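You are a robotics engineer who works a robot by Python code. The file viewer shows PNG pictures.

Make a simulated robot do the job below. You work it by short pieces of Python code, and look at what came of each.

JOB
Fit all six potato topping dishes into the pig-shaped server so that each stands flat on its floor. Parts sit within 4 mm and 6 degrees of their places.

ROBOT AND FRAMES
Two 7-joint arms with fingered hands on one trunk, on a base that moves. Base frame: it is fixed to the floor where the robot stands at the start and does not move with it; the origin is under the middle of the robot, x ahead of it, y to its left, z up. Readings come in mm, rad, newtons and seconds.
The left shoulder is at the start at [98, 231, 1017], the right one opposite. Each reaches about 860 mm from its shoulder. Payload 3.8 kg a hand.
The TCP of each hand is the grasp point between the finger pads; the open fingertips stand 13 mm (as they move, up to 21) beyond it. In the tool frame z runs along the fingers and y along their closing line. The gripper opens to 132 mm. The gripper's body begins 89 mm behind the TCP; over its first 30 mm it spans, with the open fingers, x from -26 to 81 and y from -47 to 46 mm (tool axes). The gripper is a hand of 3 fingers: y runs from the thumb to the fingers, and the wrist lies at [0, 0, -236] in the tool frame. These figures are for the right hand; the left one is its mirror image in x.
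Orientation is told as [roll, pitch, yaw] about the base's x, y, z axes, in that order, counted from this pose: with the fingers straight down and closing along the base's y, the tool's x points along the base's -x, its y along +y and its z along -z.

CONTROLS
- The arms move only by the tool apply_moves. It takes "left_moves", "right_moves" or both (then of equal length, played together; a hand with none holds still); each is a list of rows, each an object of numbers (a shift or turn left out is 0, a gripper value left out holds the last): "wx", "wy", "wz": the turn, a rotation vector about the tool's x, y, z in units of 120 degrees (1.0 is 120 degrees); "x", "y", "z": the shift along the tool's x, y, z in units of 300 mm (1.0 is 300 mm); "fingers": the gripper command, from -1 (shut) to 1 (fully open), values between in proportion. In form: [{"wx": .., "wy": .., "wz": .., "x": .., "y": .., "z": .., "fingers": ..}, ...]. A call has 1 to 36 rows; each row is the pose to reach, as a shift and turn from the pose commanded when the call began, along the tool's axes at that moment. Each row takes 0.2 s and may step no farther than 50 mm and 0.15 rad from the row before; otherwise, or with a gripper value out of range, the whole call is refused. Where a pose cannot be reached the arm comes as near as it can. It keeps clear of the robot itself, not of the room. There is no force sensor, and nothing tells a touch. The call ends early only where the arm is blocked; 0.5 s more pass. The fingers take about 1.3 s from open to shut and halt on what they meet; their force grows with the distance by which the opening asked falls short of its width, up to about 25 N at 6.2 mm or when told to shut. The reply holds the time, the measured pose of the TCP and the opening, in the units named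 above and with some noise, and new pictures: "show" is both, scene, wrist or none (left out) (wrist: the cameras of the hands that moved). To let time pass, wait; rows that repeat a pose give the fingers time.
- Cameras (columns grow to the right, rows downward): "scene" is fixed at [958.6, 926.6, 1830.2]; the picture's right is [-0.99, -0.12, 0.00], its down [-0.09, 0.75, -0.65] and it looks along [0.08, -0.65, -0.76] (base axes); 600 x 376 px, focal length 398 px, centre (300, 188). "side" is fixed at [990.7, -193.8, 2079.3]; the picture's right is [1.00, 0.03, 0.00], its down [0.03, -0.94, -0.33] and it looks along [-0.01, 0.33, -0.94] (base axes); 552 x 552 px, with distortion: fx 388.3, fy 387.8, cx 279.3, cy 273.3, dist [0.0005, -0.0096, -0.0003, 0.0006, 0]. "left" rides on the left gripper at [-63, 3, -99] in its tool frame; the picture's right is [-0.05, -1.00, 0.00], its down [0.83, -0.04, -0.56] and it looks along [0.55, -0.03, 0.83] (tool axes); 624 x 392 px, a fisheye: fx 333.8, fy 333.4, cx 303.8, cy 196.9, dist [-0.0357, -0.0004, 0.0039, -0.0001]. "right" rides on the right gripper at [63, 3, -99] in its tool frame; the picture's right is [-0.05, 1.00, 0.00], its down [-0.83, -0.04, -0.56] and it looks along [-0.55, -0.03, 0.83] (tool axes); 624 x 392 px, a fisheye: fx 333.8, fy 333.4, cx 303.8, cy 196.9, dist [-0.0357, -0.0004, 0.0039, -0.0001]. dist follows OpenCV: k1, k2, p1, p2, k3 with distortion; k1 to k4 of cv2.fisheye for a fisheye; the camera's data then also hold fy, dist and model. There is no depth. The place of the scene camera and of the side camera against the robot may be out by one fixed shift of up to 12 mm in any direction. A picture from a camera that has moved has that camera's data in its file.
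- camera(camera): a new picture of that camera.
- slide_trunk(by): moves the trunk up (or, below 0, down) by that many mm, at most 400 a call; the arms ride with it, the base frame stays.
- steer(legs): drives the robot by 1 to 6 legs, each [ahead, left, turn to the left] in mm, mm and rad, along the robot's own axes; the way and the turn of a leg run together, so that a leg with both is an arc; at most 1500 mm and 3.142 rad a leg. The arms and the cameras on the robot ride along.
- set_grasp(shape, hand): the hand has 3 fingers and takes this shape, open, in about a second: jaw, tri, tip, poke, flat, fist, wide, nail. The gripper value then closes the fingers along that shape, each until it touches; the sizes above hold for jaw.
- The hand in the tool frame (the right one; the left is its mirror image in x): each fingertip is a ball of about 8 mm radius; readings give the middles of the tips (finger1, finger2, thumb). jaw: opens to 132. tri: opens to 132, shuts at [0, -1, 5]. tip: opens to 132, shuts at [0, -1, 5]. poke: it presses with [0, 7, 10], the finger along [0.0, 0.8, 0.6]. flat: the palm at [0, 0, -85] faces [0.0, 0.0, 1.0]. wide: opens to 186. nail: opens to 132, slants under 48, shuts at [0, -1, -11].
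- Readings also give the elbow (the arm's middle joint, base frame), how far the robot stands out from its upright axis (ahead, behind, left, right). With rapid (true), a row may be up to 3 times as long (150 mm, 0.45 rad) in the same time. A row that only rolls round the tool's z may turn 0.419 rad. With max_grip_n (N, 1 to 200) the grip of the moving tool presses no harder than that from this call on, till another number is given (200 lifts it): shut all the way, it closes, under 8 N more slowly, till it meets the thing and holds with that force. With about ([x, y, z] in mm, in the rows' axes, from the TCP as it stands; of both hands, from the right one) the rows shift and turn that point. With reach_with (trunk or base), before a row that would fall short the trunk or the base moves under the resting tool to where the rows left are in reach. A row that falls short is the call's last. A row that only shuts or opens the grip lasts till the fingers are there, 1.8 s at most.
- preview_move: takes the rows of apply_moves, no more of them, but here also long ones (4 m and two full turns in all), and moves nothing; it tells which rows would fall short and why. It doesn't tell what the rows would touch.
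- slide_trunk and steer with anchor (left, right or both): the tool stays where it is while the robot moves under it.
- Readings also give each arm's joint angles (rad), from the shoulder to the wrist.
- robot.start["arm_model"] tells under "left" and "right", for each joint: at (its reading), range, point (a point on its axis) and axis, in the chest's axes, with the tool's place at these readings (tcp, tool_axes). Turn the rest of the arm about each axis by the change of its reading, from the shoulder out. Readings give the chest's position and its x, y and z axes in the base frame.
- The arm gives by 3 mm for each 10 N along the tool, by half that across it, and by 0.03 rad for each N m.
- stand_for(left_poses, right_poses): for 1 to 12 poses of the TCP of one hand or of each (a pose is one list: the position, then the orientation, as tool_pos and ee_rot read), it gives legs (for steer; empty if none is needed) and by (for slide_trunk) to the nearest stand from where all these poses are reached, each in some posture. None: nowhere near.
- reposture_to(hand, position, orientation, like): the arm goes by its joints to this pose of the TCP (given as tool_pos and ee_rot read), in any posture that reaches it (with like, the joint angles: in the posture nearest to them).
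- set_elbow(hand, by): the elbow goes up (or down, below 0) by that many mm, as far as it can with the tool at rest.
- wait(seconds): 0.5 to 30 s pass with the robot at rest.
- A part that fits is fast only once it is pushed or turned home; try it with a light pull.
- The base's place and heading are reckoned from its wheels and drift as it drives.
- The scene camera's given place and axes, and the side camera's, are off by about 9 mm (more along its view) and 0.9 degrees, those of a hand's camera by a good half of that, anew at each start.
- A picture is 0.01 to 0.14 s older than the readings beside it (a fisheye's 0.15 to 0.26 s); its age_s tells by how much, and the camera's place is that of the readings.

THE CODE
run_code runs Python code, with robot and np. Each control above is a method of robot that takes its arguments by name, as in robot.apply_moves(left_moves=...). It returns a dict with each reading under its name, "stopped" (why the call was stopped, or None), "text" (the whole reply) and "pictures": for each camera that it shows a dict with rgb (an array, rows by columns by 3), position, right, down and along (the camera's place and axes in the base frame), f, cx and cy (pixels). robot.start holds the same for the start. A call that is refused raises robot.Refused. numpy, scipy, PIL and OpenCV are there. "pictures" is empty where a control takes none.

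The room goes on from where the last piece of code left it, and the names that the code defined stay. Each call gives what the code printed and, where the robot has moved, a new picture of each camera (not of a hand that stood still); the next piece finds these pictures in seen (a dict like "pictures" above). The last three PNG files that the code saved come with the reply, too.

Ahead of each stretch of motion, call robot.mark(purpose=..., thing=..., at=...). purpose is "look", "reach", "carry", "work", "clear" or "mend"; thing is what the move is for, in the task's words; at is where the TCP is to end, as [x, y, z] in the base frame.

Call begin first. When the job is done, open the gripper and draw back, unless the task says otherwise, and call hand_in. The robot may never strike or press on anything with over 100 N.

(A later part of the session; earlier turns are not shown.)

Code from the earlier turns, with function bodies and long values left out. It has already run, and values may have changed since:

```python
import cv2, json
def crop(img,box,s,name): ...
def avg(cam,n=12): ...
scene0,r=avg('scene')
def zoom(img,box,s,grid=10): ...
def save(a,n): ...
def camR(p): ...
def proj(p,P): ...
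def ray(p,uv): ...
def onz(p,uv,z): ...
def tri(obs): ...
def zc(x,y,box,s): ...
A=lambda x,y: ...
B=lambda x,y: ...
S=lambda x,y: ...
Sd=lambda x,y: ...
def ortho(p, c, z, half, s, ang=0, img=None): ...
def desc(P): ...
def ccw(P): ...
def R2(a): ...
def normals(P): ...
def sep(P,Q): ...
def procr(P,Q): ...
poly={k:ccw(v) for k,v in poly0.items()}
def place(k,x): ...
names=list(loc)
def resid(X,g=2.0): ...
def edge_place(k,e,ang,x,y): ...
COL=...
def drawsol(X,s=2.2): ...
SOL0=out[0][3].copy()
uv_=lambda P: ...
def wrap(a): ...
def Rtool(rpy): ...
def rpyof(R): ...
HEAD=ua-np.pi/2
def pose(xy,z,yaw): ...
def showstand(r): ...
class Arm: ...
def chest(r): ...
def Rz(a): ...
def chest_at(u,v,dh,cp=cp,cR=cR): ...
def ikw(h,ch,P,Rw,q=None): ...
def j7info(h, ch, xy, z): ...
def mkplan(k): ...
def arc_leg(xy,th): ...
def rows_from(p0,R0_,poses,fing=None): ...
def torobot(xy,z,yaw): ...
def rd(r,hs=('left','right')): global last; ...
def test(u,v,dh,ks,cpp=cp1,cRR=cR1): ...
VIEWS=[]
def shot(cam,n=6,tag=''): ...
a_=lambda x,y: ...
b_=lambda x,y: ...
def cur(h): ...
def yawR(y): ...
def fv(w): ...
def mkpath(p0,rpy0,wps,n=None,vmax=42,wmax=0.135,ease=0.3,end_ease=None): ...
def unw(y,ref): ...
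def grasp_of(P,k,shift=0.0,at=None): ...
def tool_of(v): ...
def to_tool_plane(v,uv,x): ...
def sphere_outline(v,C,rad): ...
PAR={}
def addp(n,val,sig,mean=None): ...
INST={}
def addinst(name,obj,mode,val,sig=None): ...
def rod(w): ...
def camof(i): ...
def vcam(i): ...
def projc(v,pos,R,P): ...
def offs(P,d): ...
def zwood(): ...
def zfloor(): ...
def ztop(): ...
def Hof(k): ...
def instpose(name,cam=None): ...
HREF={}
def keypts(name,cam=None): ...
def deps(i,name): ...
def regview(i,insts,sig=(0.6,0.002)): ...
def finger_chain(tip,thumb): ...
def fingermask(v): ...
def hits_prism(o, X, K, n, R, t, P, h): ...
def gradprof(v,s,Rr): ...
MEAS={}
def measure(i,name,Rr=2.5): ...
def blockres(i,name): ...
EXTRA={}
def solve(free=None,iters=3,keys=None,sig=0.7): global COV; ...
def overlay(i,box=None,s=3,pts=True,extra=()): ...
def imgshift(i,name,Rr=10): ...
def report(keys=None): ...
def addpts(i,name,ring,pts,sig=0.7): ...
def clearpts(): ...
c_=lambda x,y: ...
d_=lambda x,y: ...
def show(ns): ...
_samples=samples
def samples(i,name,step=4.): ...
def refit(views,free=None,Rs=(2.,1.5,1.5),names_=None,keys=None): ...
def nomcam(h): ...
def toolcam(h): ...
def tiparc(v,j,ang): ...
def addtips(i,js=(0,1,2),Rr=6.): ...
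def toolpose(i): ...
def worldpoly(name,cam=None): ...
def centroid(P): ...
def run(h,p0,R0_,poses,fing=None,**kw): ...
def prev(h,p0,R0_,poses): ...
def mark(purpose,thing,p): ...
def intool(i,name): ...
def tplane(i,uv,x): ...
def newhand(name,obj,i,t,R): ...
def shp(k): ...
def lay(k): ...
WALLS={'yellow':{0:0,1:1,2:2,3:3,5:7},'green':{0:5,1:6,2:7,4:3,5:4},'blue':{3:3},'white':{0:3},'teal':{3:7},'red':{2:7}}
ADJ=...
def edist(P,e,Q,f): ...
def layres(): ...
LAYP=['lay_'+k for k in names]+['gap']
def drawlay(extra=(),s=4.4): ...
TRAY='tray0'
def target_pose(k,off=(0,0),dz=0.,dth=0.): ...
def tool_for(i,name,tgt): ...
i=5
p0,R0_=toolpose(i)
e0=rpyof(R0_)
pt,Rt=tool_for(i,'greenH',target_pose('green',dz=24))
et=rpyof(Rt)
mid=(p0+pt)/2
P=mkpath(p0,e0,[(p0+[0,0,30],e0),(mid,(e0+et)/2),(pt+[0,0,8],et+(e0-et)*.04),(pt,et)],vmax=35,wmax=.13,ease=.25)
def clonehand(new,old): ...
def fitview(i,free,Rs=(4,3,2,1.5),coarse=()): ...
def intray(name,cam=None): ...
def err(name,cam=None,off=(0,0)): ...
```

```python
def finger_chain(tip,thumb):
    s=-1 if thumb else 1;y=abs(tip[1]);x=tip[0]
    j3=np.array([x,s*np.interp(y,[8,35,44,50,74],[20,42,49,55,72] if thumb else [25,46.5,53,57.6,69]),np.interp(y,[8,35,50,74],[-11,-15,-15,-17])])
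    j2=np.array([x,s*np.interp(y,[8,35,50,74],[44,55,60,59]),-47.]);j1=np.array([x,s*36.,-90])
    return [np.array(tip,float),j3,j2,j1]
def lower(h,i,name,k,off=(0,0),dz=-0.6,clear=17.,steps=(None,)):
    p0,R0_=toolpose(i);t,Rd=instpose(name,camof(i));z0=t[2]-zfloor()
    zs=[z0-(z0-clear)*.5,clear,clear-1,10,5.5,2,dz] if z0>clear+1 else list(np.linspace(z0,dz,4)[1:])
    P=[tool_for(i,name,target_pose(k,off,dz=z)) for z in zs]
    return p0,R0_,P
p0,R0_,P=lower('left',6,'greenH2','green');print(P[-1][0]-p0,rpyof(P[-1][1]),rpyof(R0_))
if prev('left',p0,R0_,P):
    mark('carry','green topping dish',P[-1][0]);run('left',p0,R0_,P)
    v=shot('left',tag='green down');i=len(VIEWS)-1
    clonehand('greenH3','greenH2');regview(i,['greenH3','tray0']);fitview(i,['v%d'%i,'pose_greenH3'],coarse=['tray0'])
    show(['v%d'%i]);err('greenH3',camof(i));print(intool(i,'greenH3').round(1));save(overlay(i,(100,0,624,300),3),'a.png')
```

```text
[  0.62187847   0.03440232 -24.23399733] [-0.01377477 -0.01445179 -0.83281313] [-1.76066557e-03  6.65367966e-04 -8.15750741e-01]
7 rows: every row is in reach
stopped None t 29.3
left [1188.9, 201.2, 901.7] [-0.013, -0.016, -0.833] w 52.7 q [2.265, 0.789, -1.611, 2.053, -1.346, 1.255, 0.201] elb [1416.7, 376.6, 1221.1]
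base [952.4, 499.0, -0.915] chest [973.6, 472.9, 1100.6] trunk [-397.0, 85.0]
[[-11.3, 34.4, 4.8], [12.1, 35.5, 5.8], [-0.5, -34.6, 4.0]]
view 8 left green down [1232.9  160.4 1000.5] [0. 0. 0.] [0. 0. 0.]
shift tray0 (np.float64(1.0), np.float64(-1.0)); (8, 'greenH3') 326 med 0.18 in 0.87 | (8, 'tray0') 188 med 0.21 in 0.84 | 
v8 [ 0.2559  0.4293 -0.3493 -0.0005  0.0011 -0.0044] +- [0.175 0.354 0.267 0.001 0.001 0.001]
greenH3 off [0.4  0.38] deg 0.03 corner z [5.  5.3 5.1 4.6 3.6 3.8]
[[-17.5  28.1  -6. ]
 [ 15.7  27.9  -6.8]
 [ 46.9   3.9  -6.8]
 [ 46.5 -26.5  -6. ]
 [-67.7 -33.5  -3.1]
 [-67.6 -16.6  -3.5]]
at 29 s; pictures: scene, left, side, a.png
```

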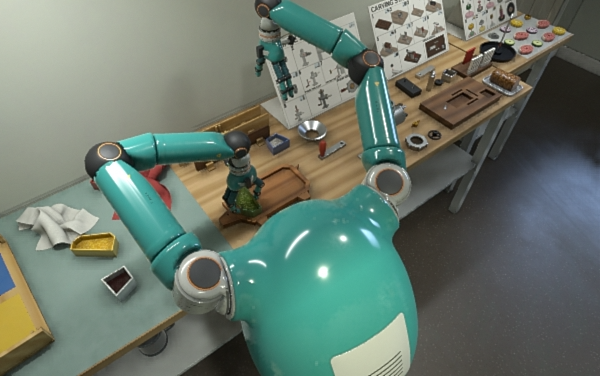

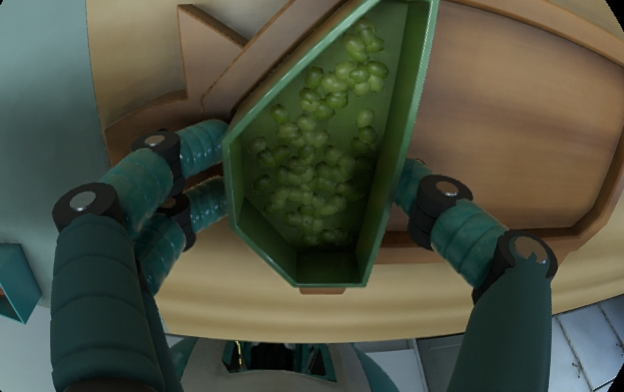

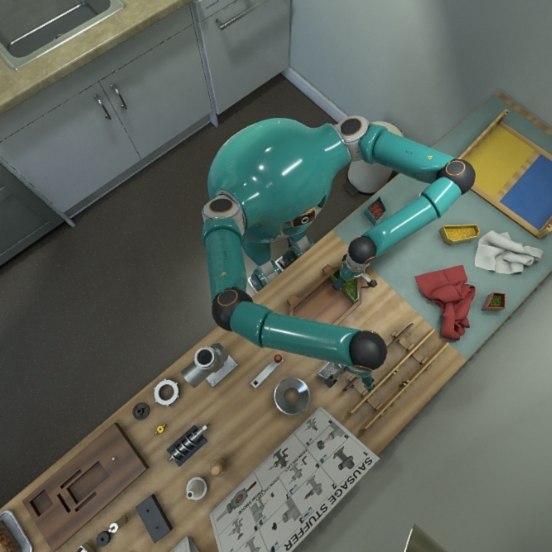

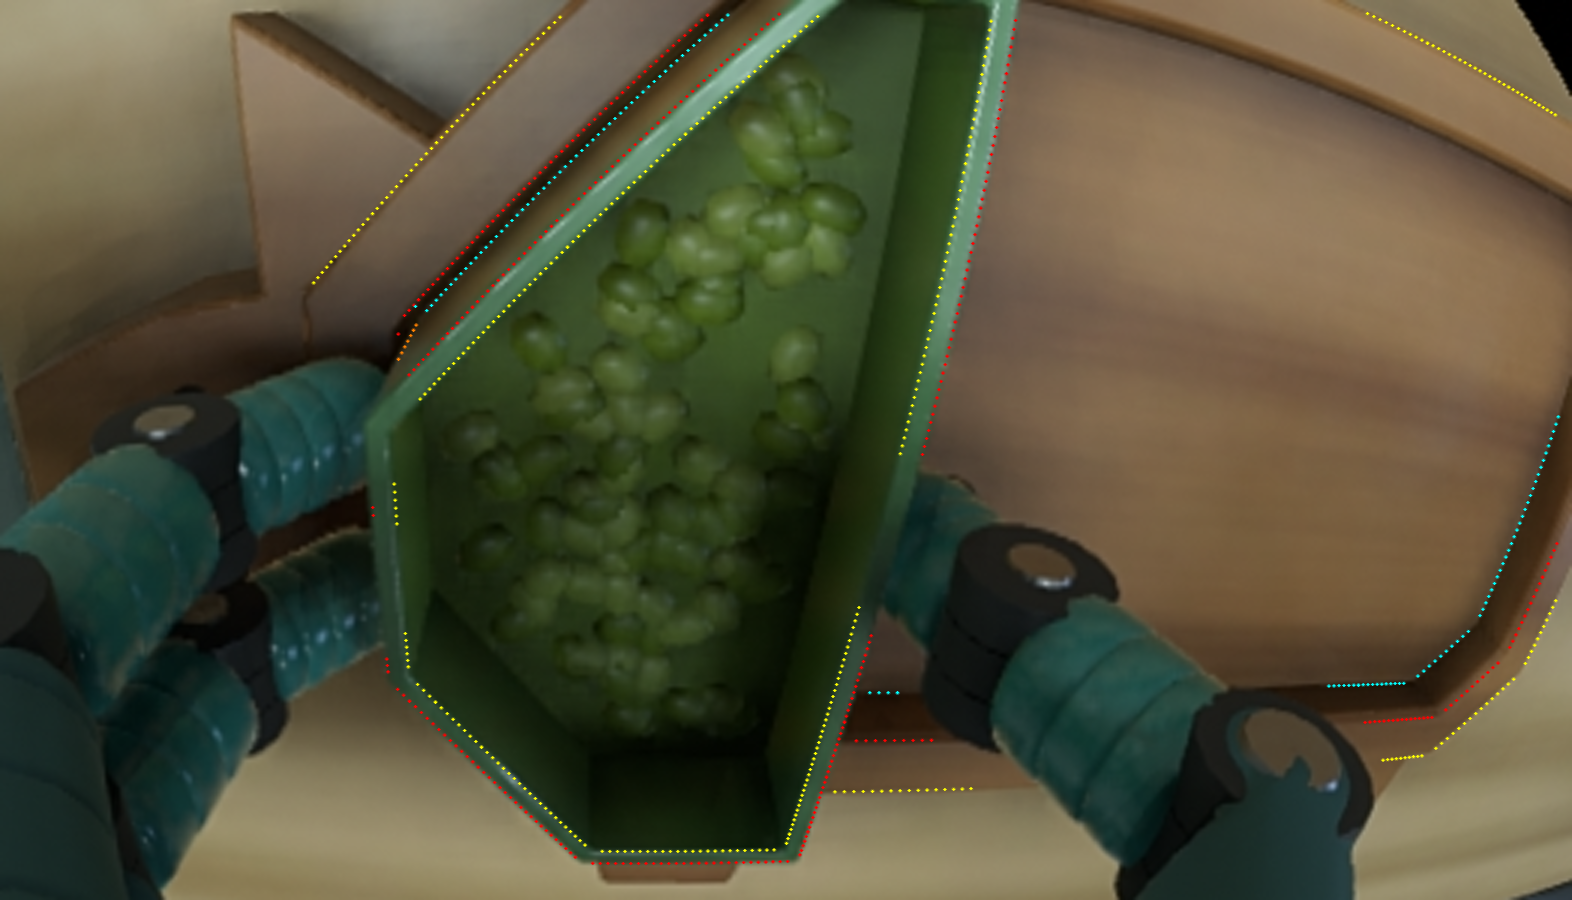

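```python
v=shot('right',tag='green down');j=len(VIEWS)-1
t,Rd=instpose('greenH3',camof(8));addinst('greenF','green','free',np.r_[t,0,0,np.arctan2(Rd[1,0],Rd[0,0])])
regview(j,['tray0','blue0','greenF']);PAR['v%d'%j][:]=PAR['v3']
refit([j],['v%d'%j],Rs=(2,1.5),names_=['tray0','blue0'],keys=[(j,'tray0'),(j,'blue0')])
box=(360,190,480,290)
save(np.hstack([zoom(v['rgb'],box,6),overlay(j,box,6)]),'a.png')
# height of the wood from the server's outer bottom edge
for i_ in (0,3):
    s=_samples(i_,'tray0');m=s['ty']==3;s={k:x[m] for k,x in s.items()}
    off,g=gradprof(VIEWS[i_],s,5)
    cam=camof(i_);K=keypts('tray0',cam);X=K[s['a']]*(1-s['t'])+K[s['b']]*s['t'];dpx=((projc(VIEWS[i_],*cam,X+[0,0,1])-s['u'])*s['n']).sum(1)
    for a in np.unique(s['a']):
        mm=s['a']==a;gg=g[mm].mean(0);pk=[q for q in range(1,len(gg)-1) if gg[q]>gg[q-1] and gg[q]>gg[q+1] and gg[q]>5]
        print(i_,a,mm.sum(),[(round(off[q]/dpx[mm].mean()+zwood(),1),round(gg[q])) for q in pk])
print(zwood(),zfloor(),ztop())
save(zoom(VIEWS[1]['rgb'],(510,40,624,130),8),'b.png')
```

```text
view 9 right green down [1089.9 -127.9 1223.1] [0. 0. 0.] [0. 0. 0.]
0 28 11 [(np.float64(878.3), 25), (np.float64(863.9), 5), (np.float64(858.7), 27), (np.float64(848.8), 5)]
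0 29 6 [(np.float64(876.1), 6), (np.float64(867.8), 5), (np.float64(852.7), 8)]
3 26 6 [(np.float64(878.3), 33), (np.float64(857.7), 28)]
3 27 30 [(np.float64(878.5), 36), (np.float64(858.2), 39)]
863.2677046233151 865.1353832874224 878.0678669538692
at 29 s; pictures: a.png, b.png
```

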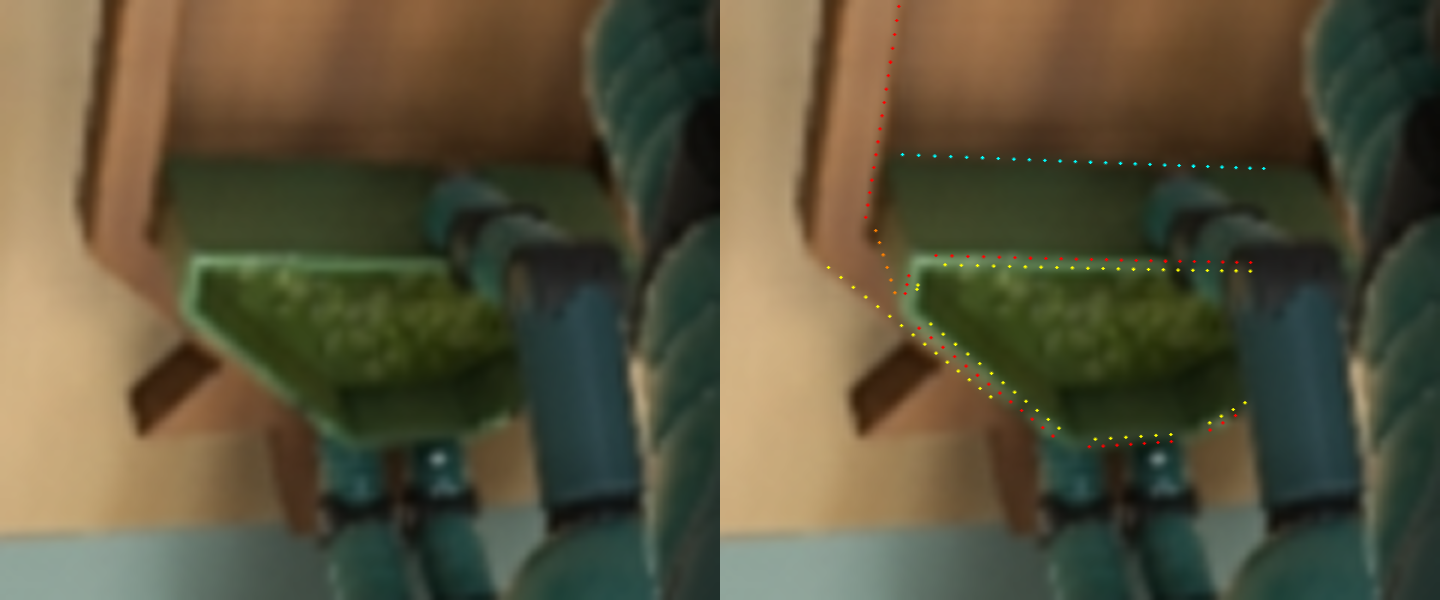

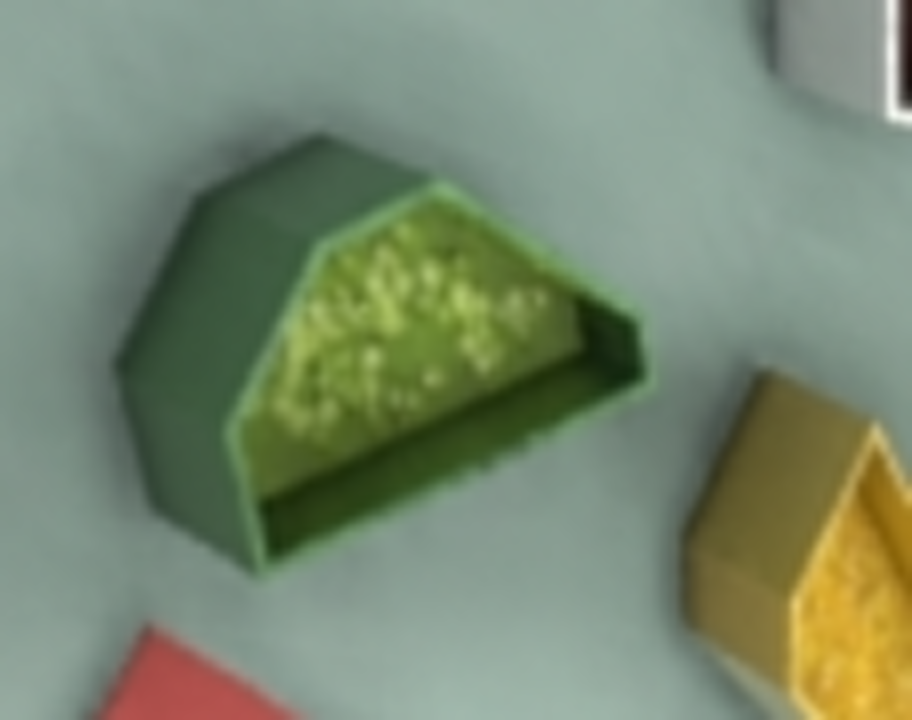

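```python
addp('foot',[4.5],1.0)
_instpose=instpose
def instpose(name,cam=None):
    t,R=_instpose(name,cam)
    if INST[name][1]=='tray': t=t+[0,0,PAR['foot'][0]]
    return t,R
_deps=deps
def deps(i,name): return _deps(i,name)+(['foot'] if INST[name][1]=='tray' else [])
def zseat(): return zfloor()+PAR['foot'][0]
def target_pose(k,off=(0,0),dz=0.,dth=0.):
    xt=PAR['pose_'+TRAY];x=PAR['lay_'+k]
    return np.r_[xt[:2]+R2(xt[2])@(x[:2]+np.array(off)),zseat()+dz],rod([0,0,xt[2]+x[2]+dth])
def intray(name,cam=None):
    xt=PAR['pose_'+TRAY];K=worldpoly(name,cam);return np.c_[(K[:,:2]-xt[:2])@R2(xt[2]),K[:,2]-zseat()-Hof(INST[name][0])]
VIEWS[9]['insts']=['tray0','blue0']
W_=worldpoly('white0');wc,wy,ww=grasp_of(W_[:,:2],'white',at=centroid(W_[:,:2]));print(wc,wy,ww)
p1,R1=toolpose(8);e1=rpyof(R1);pc=P[-1][0].copy();Rc_=P[-1][1]   # commanded pose lies about 5 mm below the measured one
pc=p1-[0,0,5.0]
ew=np.array([0,0,unw(wy,e1[2])]);ph=np.r_[wc,962]
Pm=mkpath(p1,e1,[(p1+[0,0,32],e1),((p1+ph)/2*[1,1,0]+[0,0,975],(e1+ew)/2),(ph,ew)],vmax=42,ease=.25)
Pall=[(p1-[0,0,.7],R1),(p1-[0,0,.7],R1)]+Pm
F=[None,fv(72)]+[fv(w) for w in np.interp(np.arange(len(Pm)),[0,4,len(Pm)-3],[72,72,84])]
if prev('left',pc,R1,Pall):
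    mark('clear','green topping dish',p1+[0,0,32])
    run('left',pc,R1,Pall[:2],F[:2])
    mark('reach','white topping dish',ph)
    run('left',Pall[1][0],R1,Pall[2:],F[2:])
    v=shot('left',tag='hover white');v=shot('right',tag='green placed')
```

```text
[1467.71192077  486.96897794] -0.6142242711343667 59.331645721086886
16 rows: every row is in reach
stopped None t 30.6
left [1188.3, 201.9, 900.9] [-0.01, -0.014, -0.835] w 71.4 q [2.264, 0.789, -1.611, 2.056, -1.344, 1.255, 0.201] elb [1417.0, 378.8, 1218.5]
base [952.4, 499.0, -0.915] chest [973.9, 472.5, 1100.4] trunk [-397.0, 85.0]
[[-11.6, 44.0, 5.6], [11.5, 42.9, 4.8], [-0.5, -45.6, 4.3]]
stopped None t 33.8
left [1466.4, 488.4, 961.9] [-0.004, 0.004, -0.611] w 82.7 q [2.278, 2.15, -1.688, 2.302, -1.281, 1.6, -0.653] elb [1428.2, 784.3, 1176.6]
base [952.4, 499.0, -0.915] chest [974.1, 473.0, 1098.6] trunk [-397.0, 85.0]
[[-12.1, 49.5, 5.8], [11.9, 48.0, 5.3], [-0.3, -50.6, 3.9]]
view 10 left hover white [1520.8  454.8 1060.1] [0. 0. 0.] [0. 0. 0.]
view 11 right green placed [1089.7 -128.2 1223.2] [0. 0. 0.] [0. 0. 0.]
at 34 s; pictures: scene, left, side
```

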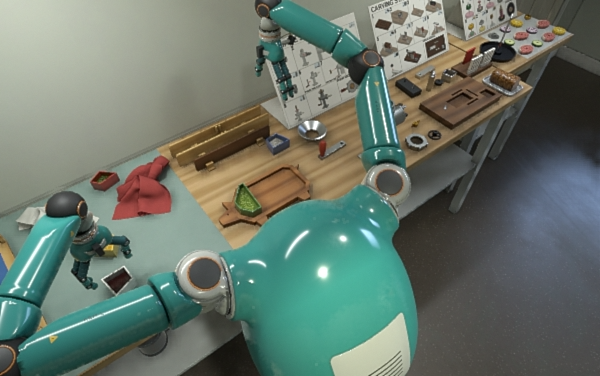

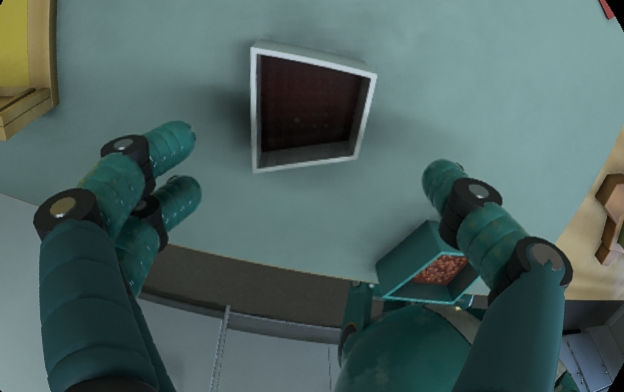

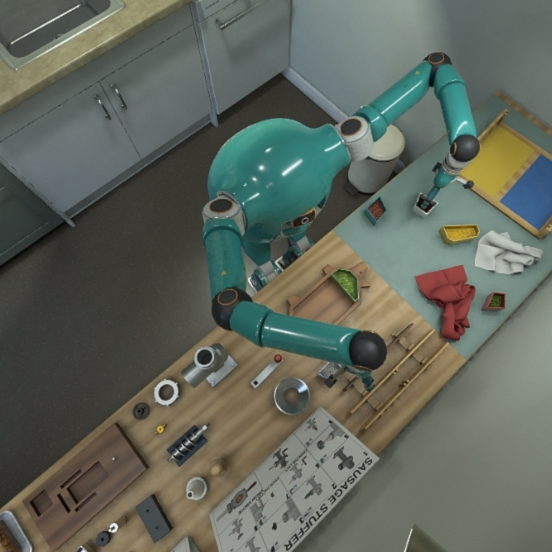

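```python
def addtray(name,k,off=(0,0)):
    t,R=target_pose(k,off);addinst(name,k,'tray',[t[0],t[1],np.arctan2(R[1,0],R[0,0])],[5,5,.08])
addtray('green1','green');regview(11,['tray0','blue0','green1']);PAR['v11'][:]=PAR['v9']
fitview(11,['v11','pose_green1'],Rs=(2,1.5,1.5));err('green1')
regview(10,['white0','teal0']);fitview(10,['v10','pose_white0','shape_white'],coarse=['white0'])
ALL=lambda:[i for i,v in enumerate(VIEWS) if v.get('insts')]
refit(ALL(),Rs=(2,1.5));report([k for k in MEAS if k[0]>=10]);err('green1')
show(['he_left','he_right','zmat','foot','floor','top','H','v10','gap']);print(*desc(shp('white')))
print(intool(10,'white0').round(1))
save(overlay(10,(220,20,500,320),3),'a.png');save(overlay(11,(360,190,480,290),6),'b.png')
```

```text
(11, 'tray0') 75 med 0.31 in 0.79 | (11, 'blue0') 110 med 0.19 in 0.95 | (11, 'green1') 77 med 0.35 in 0.79 | 
green1 off [ 0.92 -0.17] deg 0.29 corner z [0. 0. 0. 0. 0. 0.]
shift white0 (np.float64(1.5), np.float64(-1.5)); (10, 'white0') 240 med 0.26 in 0.88 | (10, 'teal0') 98 med 0.39 in 0.71 | 
(11, 'tray0') 76 med 0.29 in 0.80 | (11, 'blue0') 109 med 0.15 in 1.00 | (11, 'green1') 77 med 0.34 in 0.81 | (10, 'white0') 240 med 0.23 in 0.90 | (10, 'teal0') 97 med 0.17 in 0.98 | 
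green1 off [ 0.7  -0.38] deg 0.30 corner z [0. 0. 0. 0. 0. 0.]
he_left [-1.2152e+00  2.5918e+00  2.3782e+00 -2.8000e-03 -1.6000e-03  5.0000e-04] +- [0.388 0.502 0.761 0.002 0.002 0.002]
he_right [-2.1821e+00  5.3080e-01 -9.2017e+00  7.9000e-03 -1.5000e-03  3.6000e-03] +- [0.568 0.559 0.832 0.002 0.002 0.002]
zmat [862.68] +- [0.956]
foot [4.53] +- [0.964]
floor [1.93] +- [0.736]
top [14.89] +- [0.725]
H [37.41] +- [0.382]
v10 [-0.0885  0.1256 -0.0852  0.0004  0.001  -0.0003] +- [0.488 0.497 0.482 0.002 0.002 0.002]
gap [2.05 2.69] +- [0.418 0.32 ]
c [-0.  0.] L [48.1 62.4 70.  58.2] ang [107.  94.  81.  78.] area 3489
[[ 21.7 -27.6  62.3]
 [-26.1 -32.3  62. ]
 [-36.5  29.3  61.7]
 [ 33.4  29.4  62.2]]
at 34 s; pictures: a.png, b.png
```

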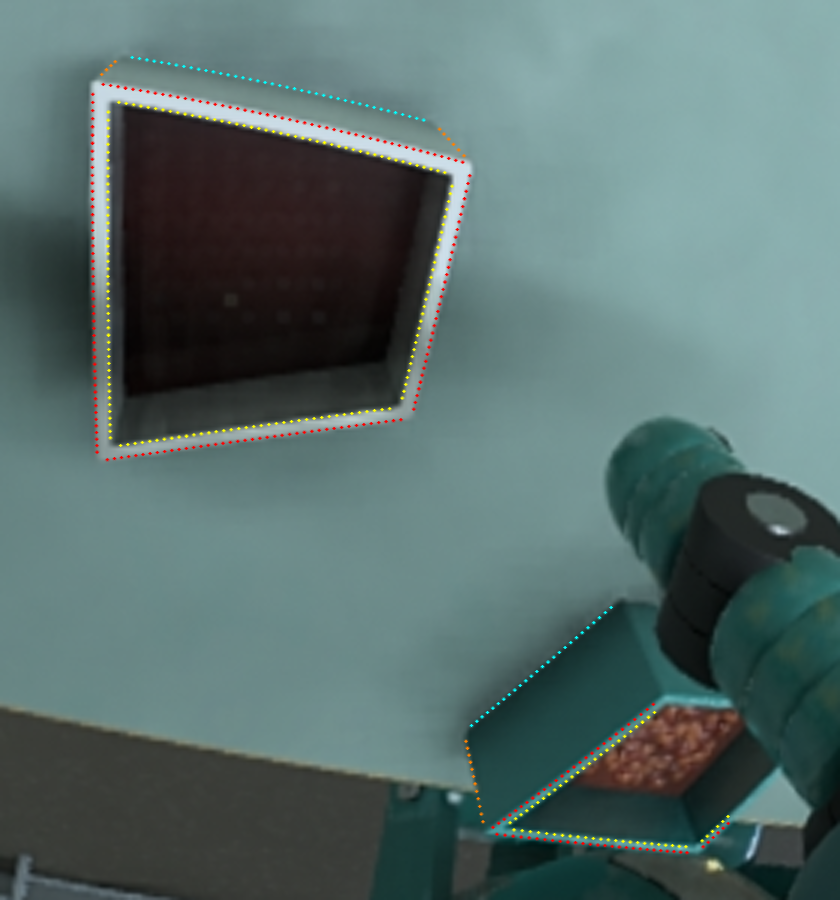

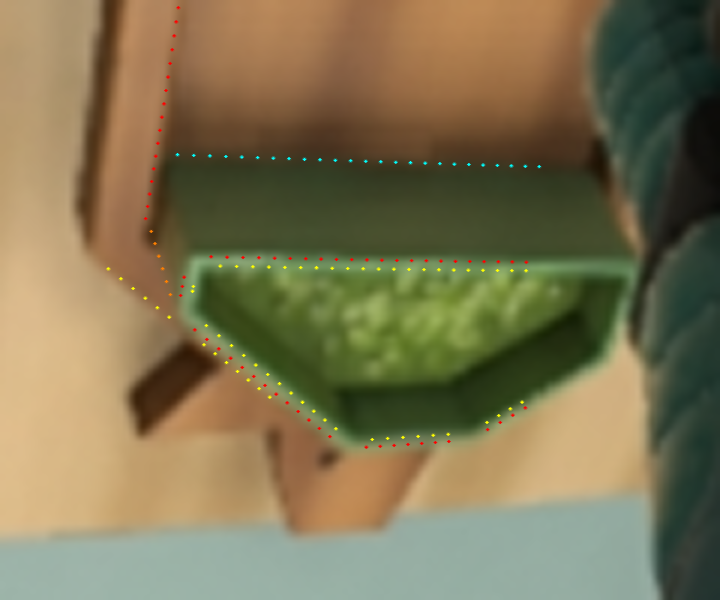

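```python
def descend_grip(h,i,name,k,thing,w0,shift=0.,depth=10.5,N=10,margin=13,at='c'):
    W_=worldpoly(name);c,y,w=grasp_of(W_[:,:2],k,shift,at=centroid(W_[:,:2]) if at=='c' else None);z=W_[0,2]-depth+5
    p0,R0_=toolpose(i);e0=rpyof(R0_);e=[0,0,unw(y,e0[2])]
    P=mkpath(p0,e0,[(np.r_[c,z+28],e),(np.r_[c,z],e)],n=max(6,int((p0[2]-z)/11)));print('grasp',c,np.degrees(y),w,z)
    if not prev(h,p0,R0_,P): return None
    mark('reach',thing,P[-1][0])
    F=[fv(x) for x in np.linspace(w0,min(w+margin,132),len(P))]
    run(h,p0,R0_,P+[P[-1],P[-1]],F+[F[-1],-1],max_grip_n=N)
    v=shot(h,tag='gripped '+k);j=len(VIEWS)-1;regview(j,[])
    newhand(k+'H',k,j,*instpose(name));VIEWS[j]['insts']=[k+'H']
    fitview(j,['pose_'+k+'H'],coarse=[k+'H']);print(intool(j,k+'H').round(1));save(overlay(j,(120,0,520,320),3),'a.png')
    return j
j=descend_grip('left',10,'white0','white','white topping dish',84)
```

```text
grasp [1467.67519355  486.21281414] -35.01344022153343 59.27569761205822 894.6944969604543
6 rows: every row is in reach
stopped None t 36.9
left [1468.8, 485.6, 893.2] [0.003, -0.001, -0.61] w 55.0 q [2.129, 2.119, -1.803, 2.346, -1.436, 1.375, -0.634] elb [1430.7, 778.6, 1184.8]
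base [952.4, 498.9, -0.915] chest [974.1, 472.9, 1098.6] trunk [-397.0, 85.0]
[[-12.7, 35.4, 5.0], [12.2, 34.8, 5.3], [-0.3, -37.0, 4.4]]
view 12 left gripped white [1522.3  453.1  992.1] [0. 0. 0.] [0. 0. 0.]
shift whiteH (np.float64(1.5), np.float64(-1.0)); (12, 'whiteH') 280 med 0.26 in 0.72 | 
[[ 24.7 -28.1  -6.8]
 [-23.2 -32.7  -6.7]
 [-33.4  28.9  -6.1]
 [ 36.6  28.8  -6.2]]
at 37 s; pictures: scene, left, side, a.png
```

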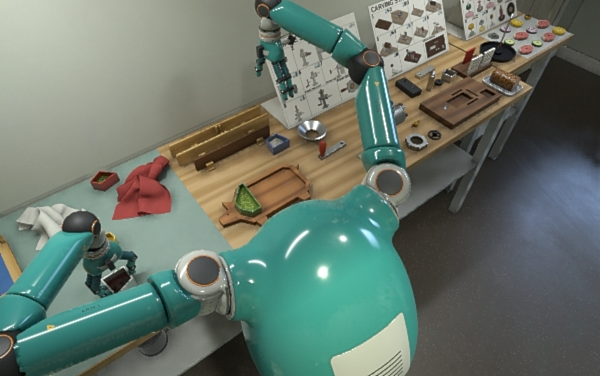

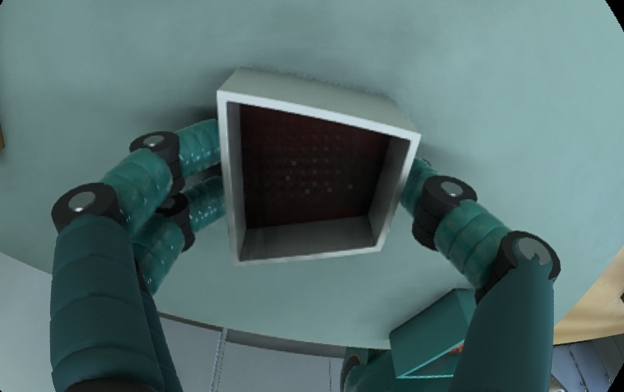

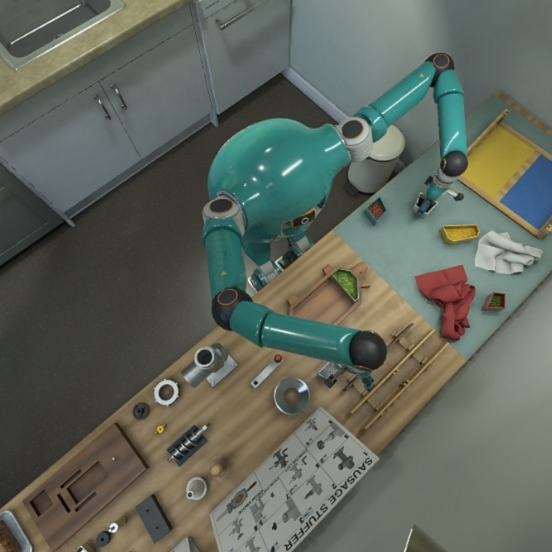

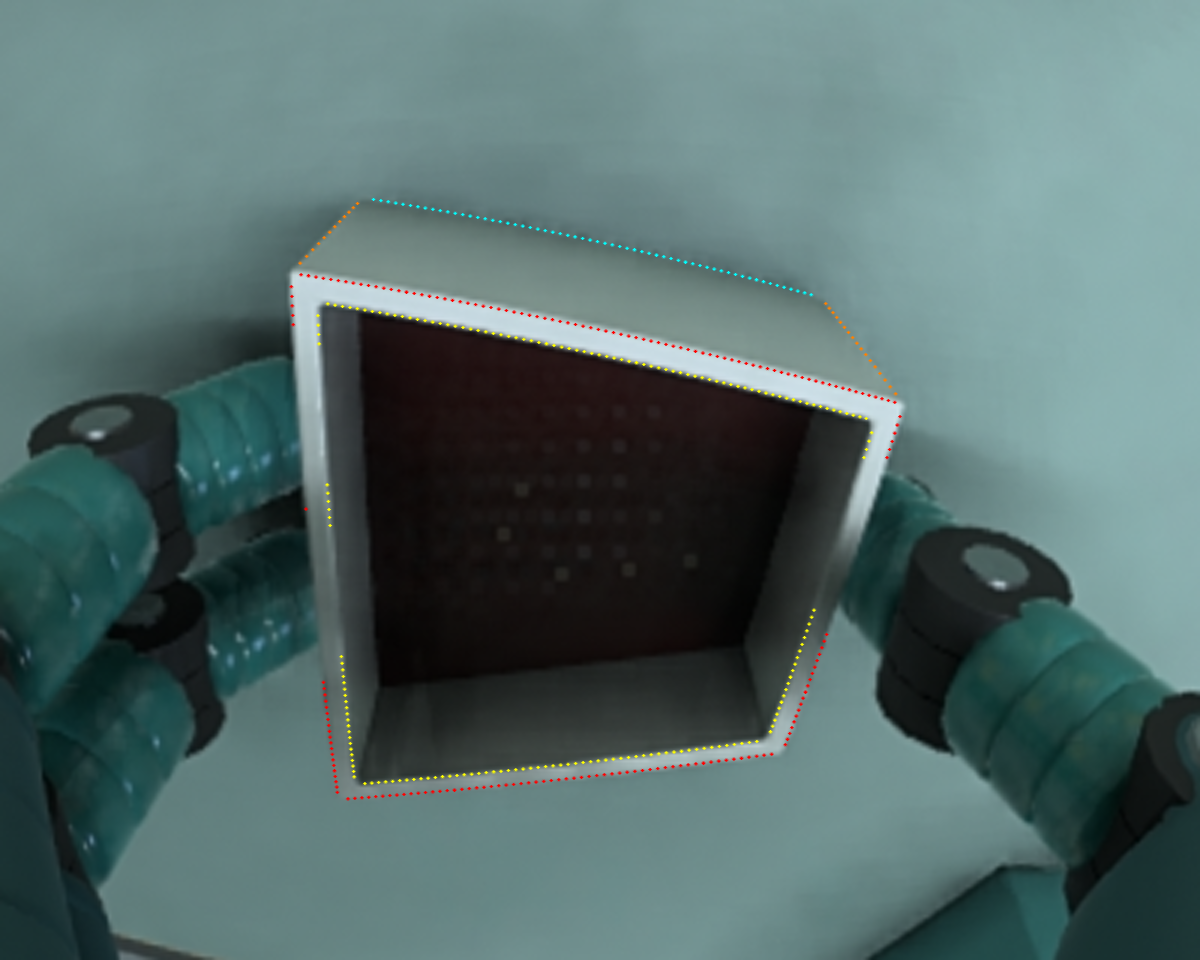

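```python
def carry(h,i,name,k,thing,off,dz,zc=968,via=None,turn=None,go=True):
    p0,R0_=toolpose(i);e0=rpyof(R0_)
    pt,Rt=tool_for(i,name,target_pose(k,off,dz=dz));et=rpyof(Rt);et[2]=unw(et[2],e0[2]+(turn or 0));et[:2]=0
    f=lambda s:e0+(et-e0)*s;g=lambda s,z:np.r_[(p0+(pt-p0)*s)[:2],z]
    wps=[(p0+[0,0,30],e0),(g(.12,zc-5),f(.15))]+([(g(.5,zc+4),f(.58))] if via is None else [(np.r_[via,zc+4],f(.58))])+[(g(.93,zc),f(.97)),(g(1,max(pt[2]+8,zc-22)),et),(pt,et)]
    P=mkpath(p0,e0,wps,vmax=38,wmax=.135,ease=.22);print(pt,np.degrees(et[2]-e0[2]))
    if not prev(h,p0,R0_,P) or not go: return None
    mark('carry',thing,pt);run(h,p0,R0_,P)
    shot(h,tag=k+' over tray');return len(VIEWS)-1
refit(ALL(),Rs=(1.5,))
i=carry('left',12,'whiteH','white','white topping dish',(-7,4),22)
if i:
    clonehand('whiteH2','whiteH');regview(i,['whiteH2','tray0','green1']);fitview(i,['v%d'%i,'pose_whiteH2'],coarse=['tray0','green1'])
    refit(ALL(),Rs=(2,1.5));report([k for k in MEAS if k[0]==i]);show(['v%d'%i,'foot','gap'])
    err('green1');err('whiteH2',camof(i));print(intool(i,'whiteH2').round(1));save(overlay(i,None,2),'a.png')
```

```text
[1159.47771711  130.86351722  922.61705698] 83.0470218254501
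19 rows: every row is in reach
stopped None t 41.1
left [1159.0, 132.3, 923.9] [-0.006, 0.002, 0.837] w 55.0 q [2.388, 0.586, -1.677, 1.73, -1.173, 1.25, 1.719] elb [1360.1, 337.0, 1243.5]
base [952.4, 499.0, -0.915] chest [974.1, 472.8, 1098.9] trunk [-397.0, 85.0]
[[-12.3, 35.4, 4.5], [12.2, 34.8, 5.3], [-0.3, -37.0, 4.4]]
view 13 left white over tray [1196.4  181.2 1022.7] [0. 0. 0.] [0. 0. 0.]
shift tray0 (np.float64(2.5), np.float64(-2.0)); shift green1 (np.float64(-1.0), np.float64(-1.5)); (13, 'whiteH2') 293 med 0.20 in 0.91 | (13, 'tray0') 223 med 0.35 in 0.75 | (13, 'green1') 198 med 0.33 in 0.74 | 
(13, 'tray0') 226 med 0.20 in 0.84 | (13, 'green1') 198 med 0.26 in 0.79 | (13, 'whiteH2') 294 med 0.19 in 0.93 | 
v13 [-2.1580e-01  3.7910e-01  1.3773e+00 -3.0000e-04  1.0000e-04 -1.4000e-03] +- [0.411 0.433 0.357 0.002 0.002 0.002]
foot [4.34] +- [0.46]
gap [2.15 2.41] +- [0.379 0.267]
green1 off [0.95 0.02] deg 0.26 corner z [-0. -0. -0. -0. -0. -0.]
whiteH2 off [-7.83  6.26] deg -0.41 corner z [26.2 26.7 26.1 25.4]
[[ 24.6 -28.3  -6.4]
 [-23.3 -33.   -7.1]
 [-33.6  28.7  -6.9]
 [ 36.4  28.5  -6. ]]
at 41 s; pictures: scene, left, side, a.png
```

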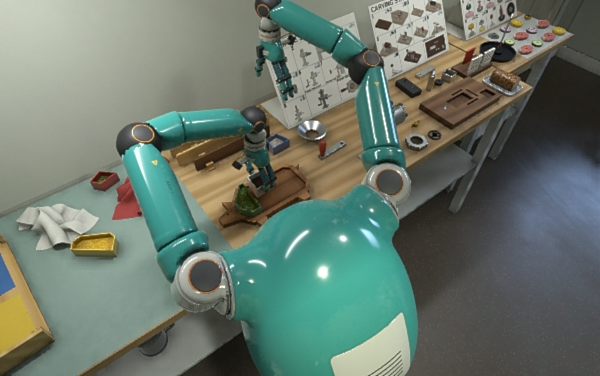

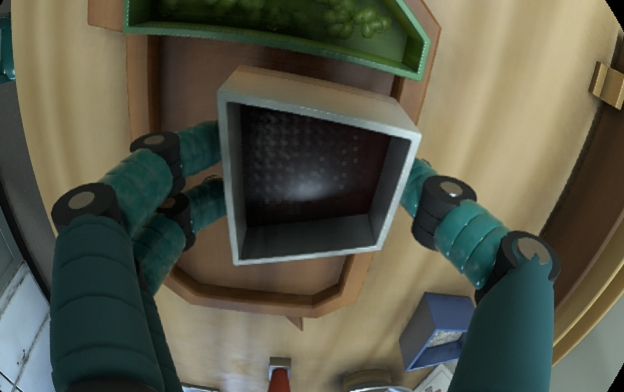

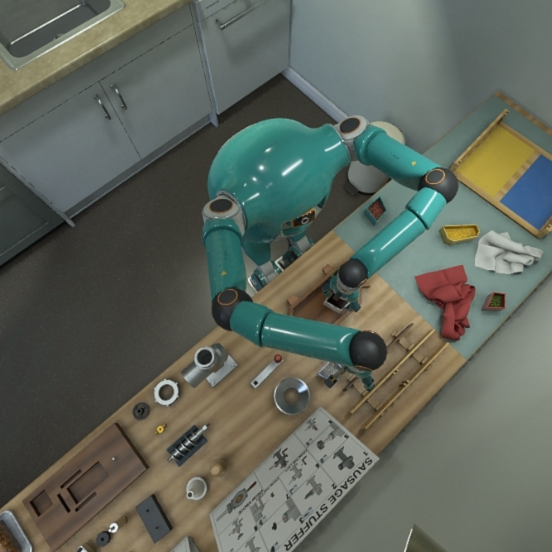

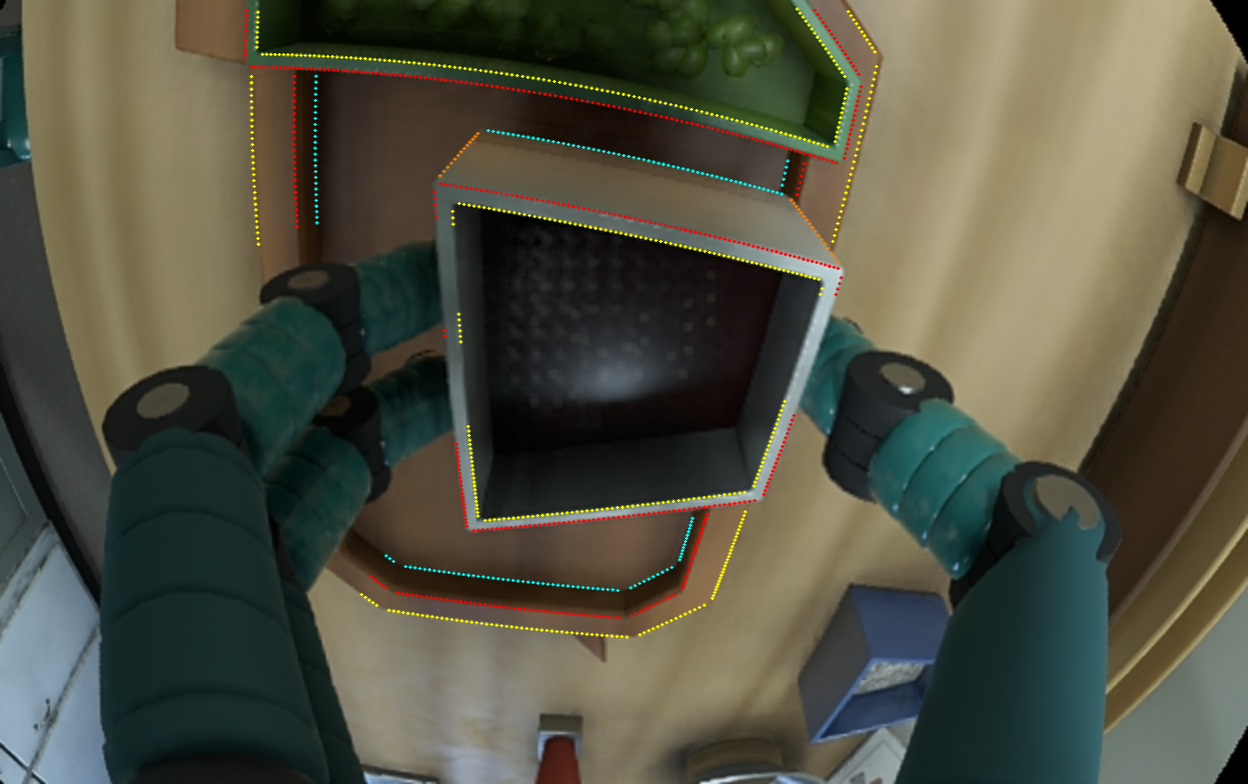

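```python
def lower(h,i,name,k,thing,off=(0,0),dz=-0.7,n=7,zal=5.,insts=(),go=True):
    p0,R0_=toolpose(i);t,Rd=instpose(name,camof(i));z0=t[2]-zseat()
    d,th=err(name,camof(i),off)
    s=np.linspace(0,1,n+1)[1:];s=(1-np.cos(np.pi*(.12+.88*s)))/2;zs=z0+(dz-z0)*s
    P=[tool_for(i,name,target_pose(k,np.array(off)+d*np.clip((z-zal)/(z0-zal),0,1),dz=z)) for z in zs]
    print('move',(P[-1][0]-p0).round(1),rpyof(P[-1][1]).round(3))
    if not prev(h,p0,R0_,P) or not go: return None
    mark('carry',thing,P[-1][0]);run(h,p0,R0_,P)
    global LASTCMD;LASTCMD=P[-1]
    shot(h,tag=k+' down');j=len(VIEWS)-1;nn=name+'d'
    clonehand(nn,name);regview(j,[nn,TRAY]+list(insts));PAR['v%d'%j][:]=PAR['v%d'%i]
    fitview(j,['v%d'%j,'pose_'+nn],coarse=[TRAY])
    show(['v%d'%j]);err(nn,camof(j));print(intool(j,nn).round(1),'tool-cmd',(toolpose(j)[0]-P[-1][0]).round(1));save(overlay(j,None,2),'a.png')
    return j
j=lower('left',13,'whiteH2','white','white topping dish',off=(0.3,-0.2),insts=['green1'])
```

```text
whiteH2 off [-8.13  6.46] deg -0.41 corner z [26.2 26.7 26.1 25.4]
move [ 10.2   0.8 -26.8] [0.004 0.014 0.844]
7 rows: every row is in reach
stopped None t 42.6
left [1166.8, 133.6, 900.8] [0.004, 0.014, 0.846] w 54.9 q [2.34, 0.602, -1.702, 1.747, -1.215, 1.204, 1.723] elb [1372.0, 341.6, 1229.5]
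base [952.4, 499.0, -0.915] chest [973.9, 473.4, 1099.1] trunk [-397.0, 85.0]
[[-12.3, 35.4, 4.5], [12.2, 34.8, 5.3], [-0.3, -37.0, 4.4]]
view 14 left white down [1207.9  182.7  998.1] [0. 0. 0.] [0. 0. 0.]
shift tray0 (np.float64(0.0), np.float64(4.0)); (14, 'whiteH2d') 245 med 0.20 in 0.95 | (14, 'tray0') 240 med 0.23 in 0.78 | (14, 'green1') 267 med 0.21 in 0.89 | 
v14 [-1.2775  0.4793 -1.2115  0.0022 -0.0031 -0.0014] +- [0.104 0.12  0.072 0.001 0.001 0.001]
whiteH2d off [0.06 0.44] deg 0.17 corner z [0.1 0.  0.1 0.2]
[[ 24.6 -28.4  -6.9]
 [-23.4 -33.   -7.5]
 [-33.6  28.7  -7.5]
 [ 36.4  28.5  -6.7]] tool-cmd [-0.7  0.3  0.2]
at 43 s; pictures: scene, left, side, a.png
```

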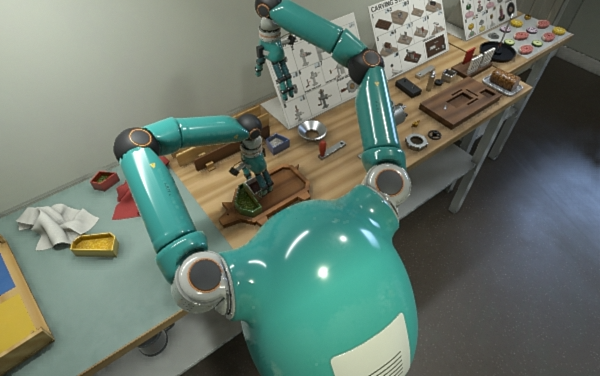

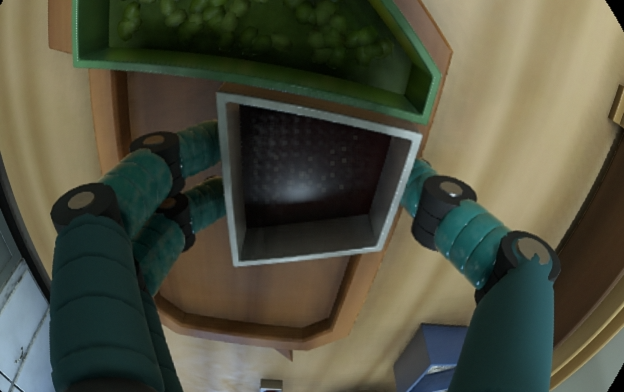

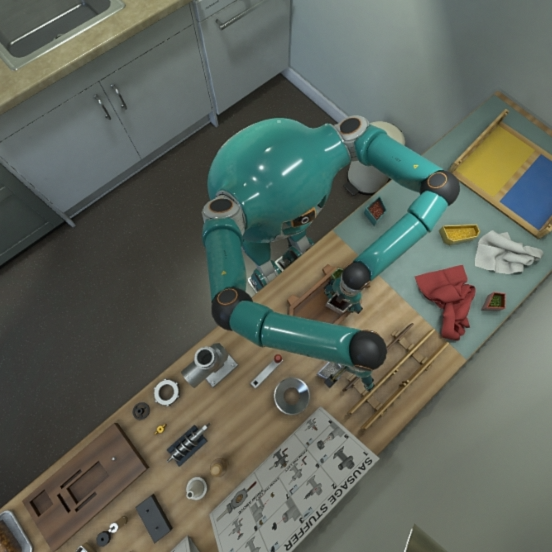

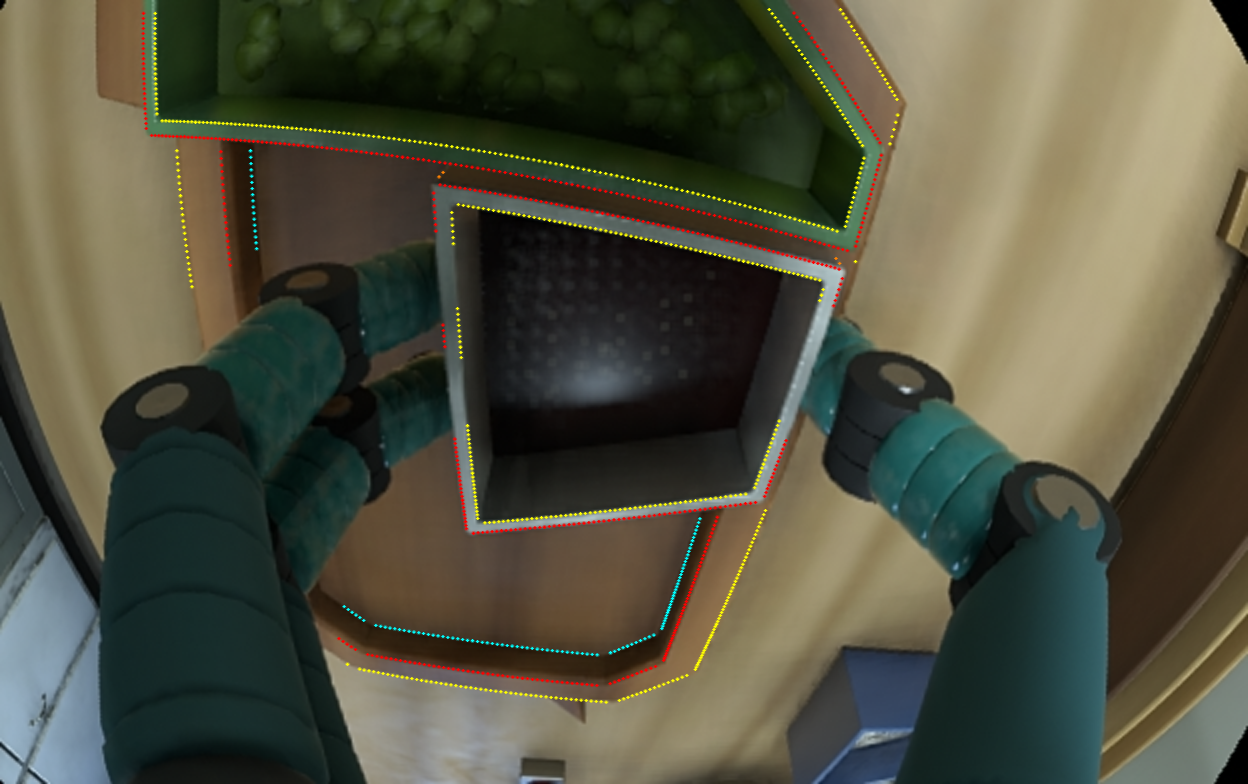

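```python
refit(ALL(),Rs=(1.5,));show(['foot','gap']);err('whiteH2d',camof(14));err('green1')
c1=vcam(1);c3=vcam(3);c2=vcam(2)
for nme,a,b in [('brown end',b_(178,697),(246,62)),('brown end2',b_(793,620),(266,281)),('mid board',b_(140,792),(186,35)),('bracket',b_(248,622),(263,88))]:
    X,e=tri([(c1,a),(c3,b)]);print(nme,uv_(X),X[2].round(),np.round(e,1))
print('blue',uv_(worldpoly('blue0')))
print('back edge',uv_(onz(c3,[(101,60),(108,130),(122,190)],858)),uv_(onz(c1,[(300,291),(400,279)],858)))
# red from view 3 and view 1
save(np.hstack([zoom(VIEWS[3]['rgb'],(170,300,290,392),6),zoom(VIEWS[1]['rgb'],(510,180,624,272),6)]),'a.png')
save(np.hstack([zoom(VIEWS[3]['rgb'],(60,0,180,130),5),zoom(scene0['rgb'],(70,110,190,240),5)]),'b.png')
ch=chest(last)
rp=poly['red']+[-5,-2]
rc,ry,rw=grasp_of(rp,'red',at=centroid(rp));print(rc,uv_(rc),np.degrees(ry-HEAD),rw)
for tilt in(0,5,10,14):
    Rr_=yawR(ry)@rod([np.radians(tilt),0,0]);print(tilt,'wrist uv',uv_(np.r_[rc,0]-236*Rr_[:,2]),end=' ')
    for z in(894,950):
        q,e,er=ikw('left',ch,np.r_[rc,z],Rr_,last['left_joint angles']);print(z,round(e,1),q.round(2),end=' ')
    print()
```

```text
foot [4.23] +- [0.418]
gap [2.26 2.34] +- [0.375 0.261]
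whiteH2d off [0.2 0.7] deg 0.12 corner z [0.3 0.2 0.1 0.3]
green1 off [0.96 0.1 ] deg 0.23 corner z [-0. -0. -0. -0. -0. -0.]
brown end [[-359.  393.]] 915.0 [2.9 2.9]
brown end2 [[-73. 394.]] 922.0 [0.7 0.7]
mid board [[-394.  449.]] 916.0 [2.1 2.1]
bracket [[-325.  381.]] 881.0 [1.2 1.2]
blue [[-385.  306.]
 [-366.  361.]
 [-321.  355.]
 [-314.  304.]]
back edge [[-381.  591.]
 [-284.  603.]
 [-187.  608.]] [[-320.  595.]
 [-131.  599.]]
[1664.73707872  145.02010959] [[195. 529.]] 108.77454633296523 47.39805513736717
0 wrist uv [[195. 529.]] 894 25.7 [ 1.96  0.63 -1.75  0.05 -1.1   1.59  0.28] 950 29.3 [ 2.05  0.65 -1.74  0.05 -1.13  1.67  0.28] 
5 wrist uv [[188. 510.]] 894 1.1 [ 1.98  0.69 -1.75  0.19 -1.15  1.48  0.35] 950 6.2 [ 2.05  0.65 -1.74  0.08 -1.17  1.59  0.29] 
10 wrist uv [[182. 490.]] 894 0.0 [ 2.03  0.9  -1.79  0.67 -1.22  1.3   0.6 ] 950 0.0 [ 2.11  0.9  -1.78  0.61 -1.22  1.4   0.57] 
14 wrist uv [[176. 475.]] 894 0.0 [ 2.05  0.98 -1.82  0.85 -1.28  1.2   0.72] 950 0.0 [ 2.14  0.98 -1.8   0.81 -1.28  1.31  0.68]
at 43 s; pictures: a.png, b.png
```

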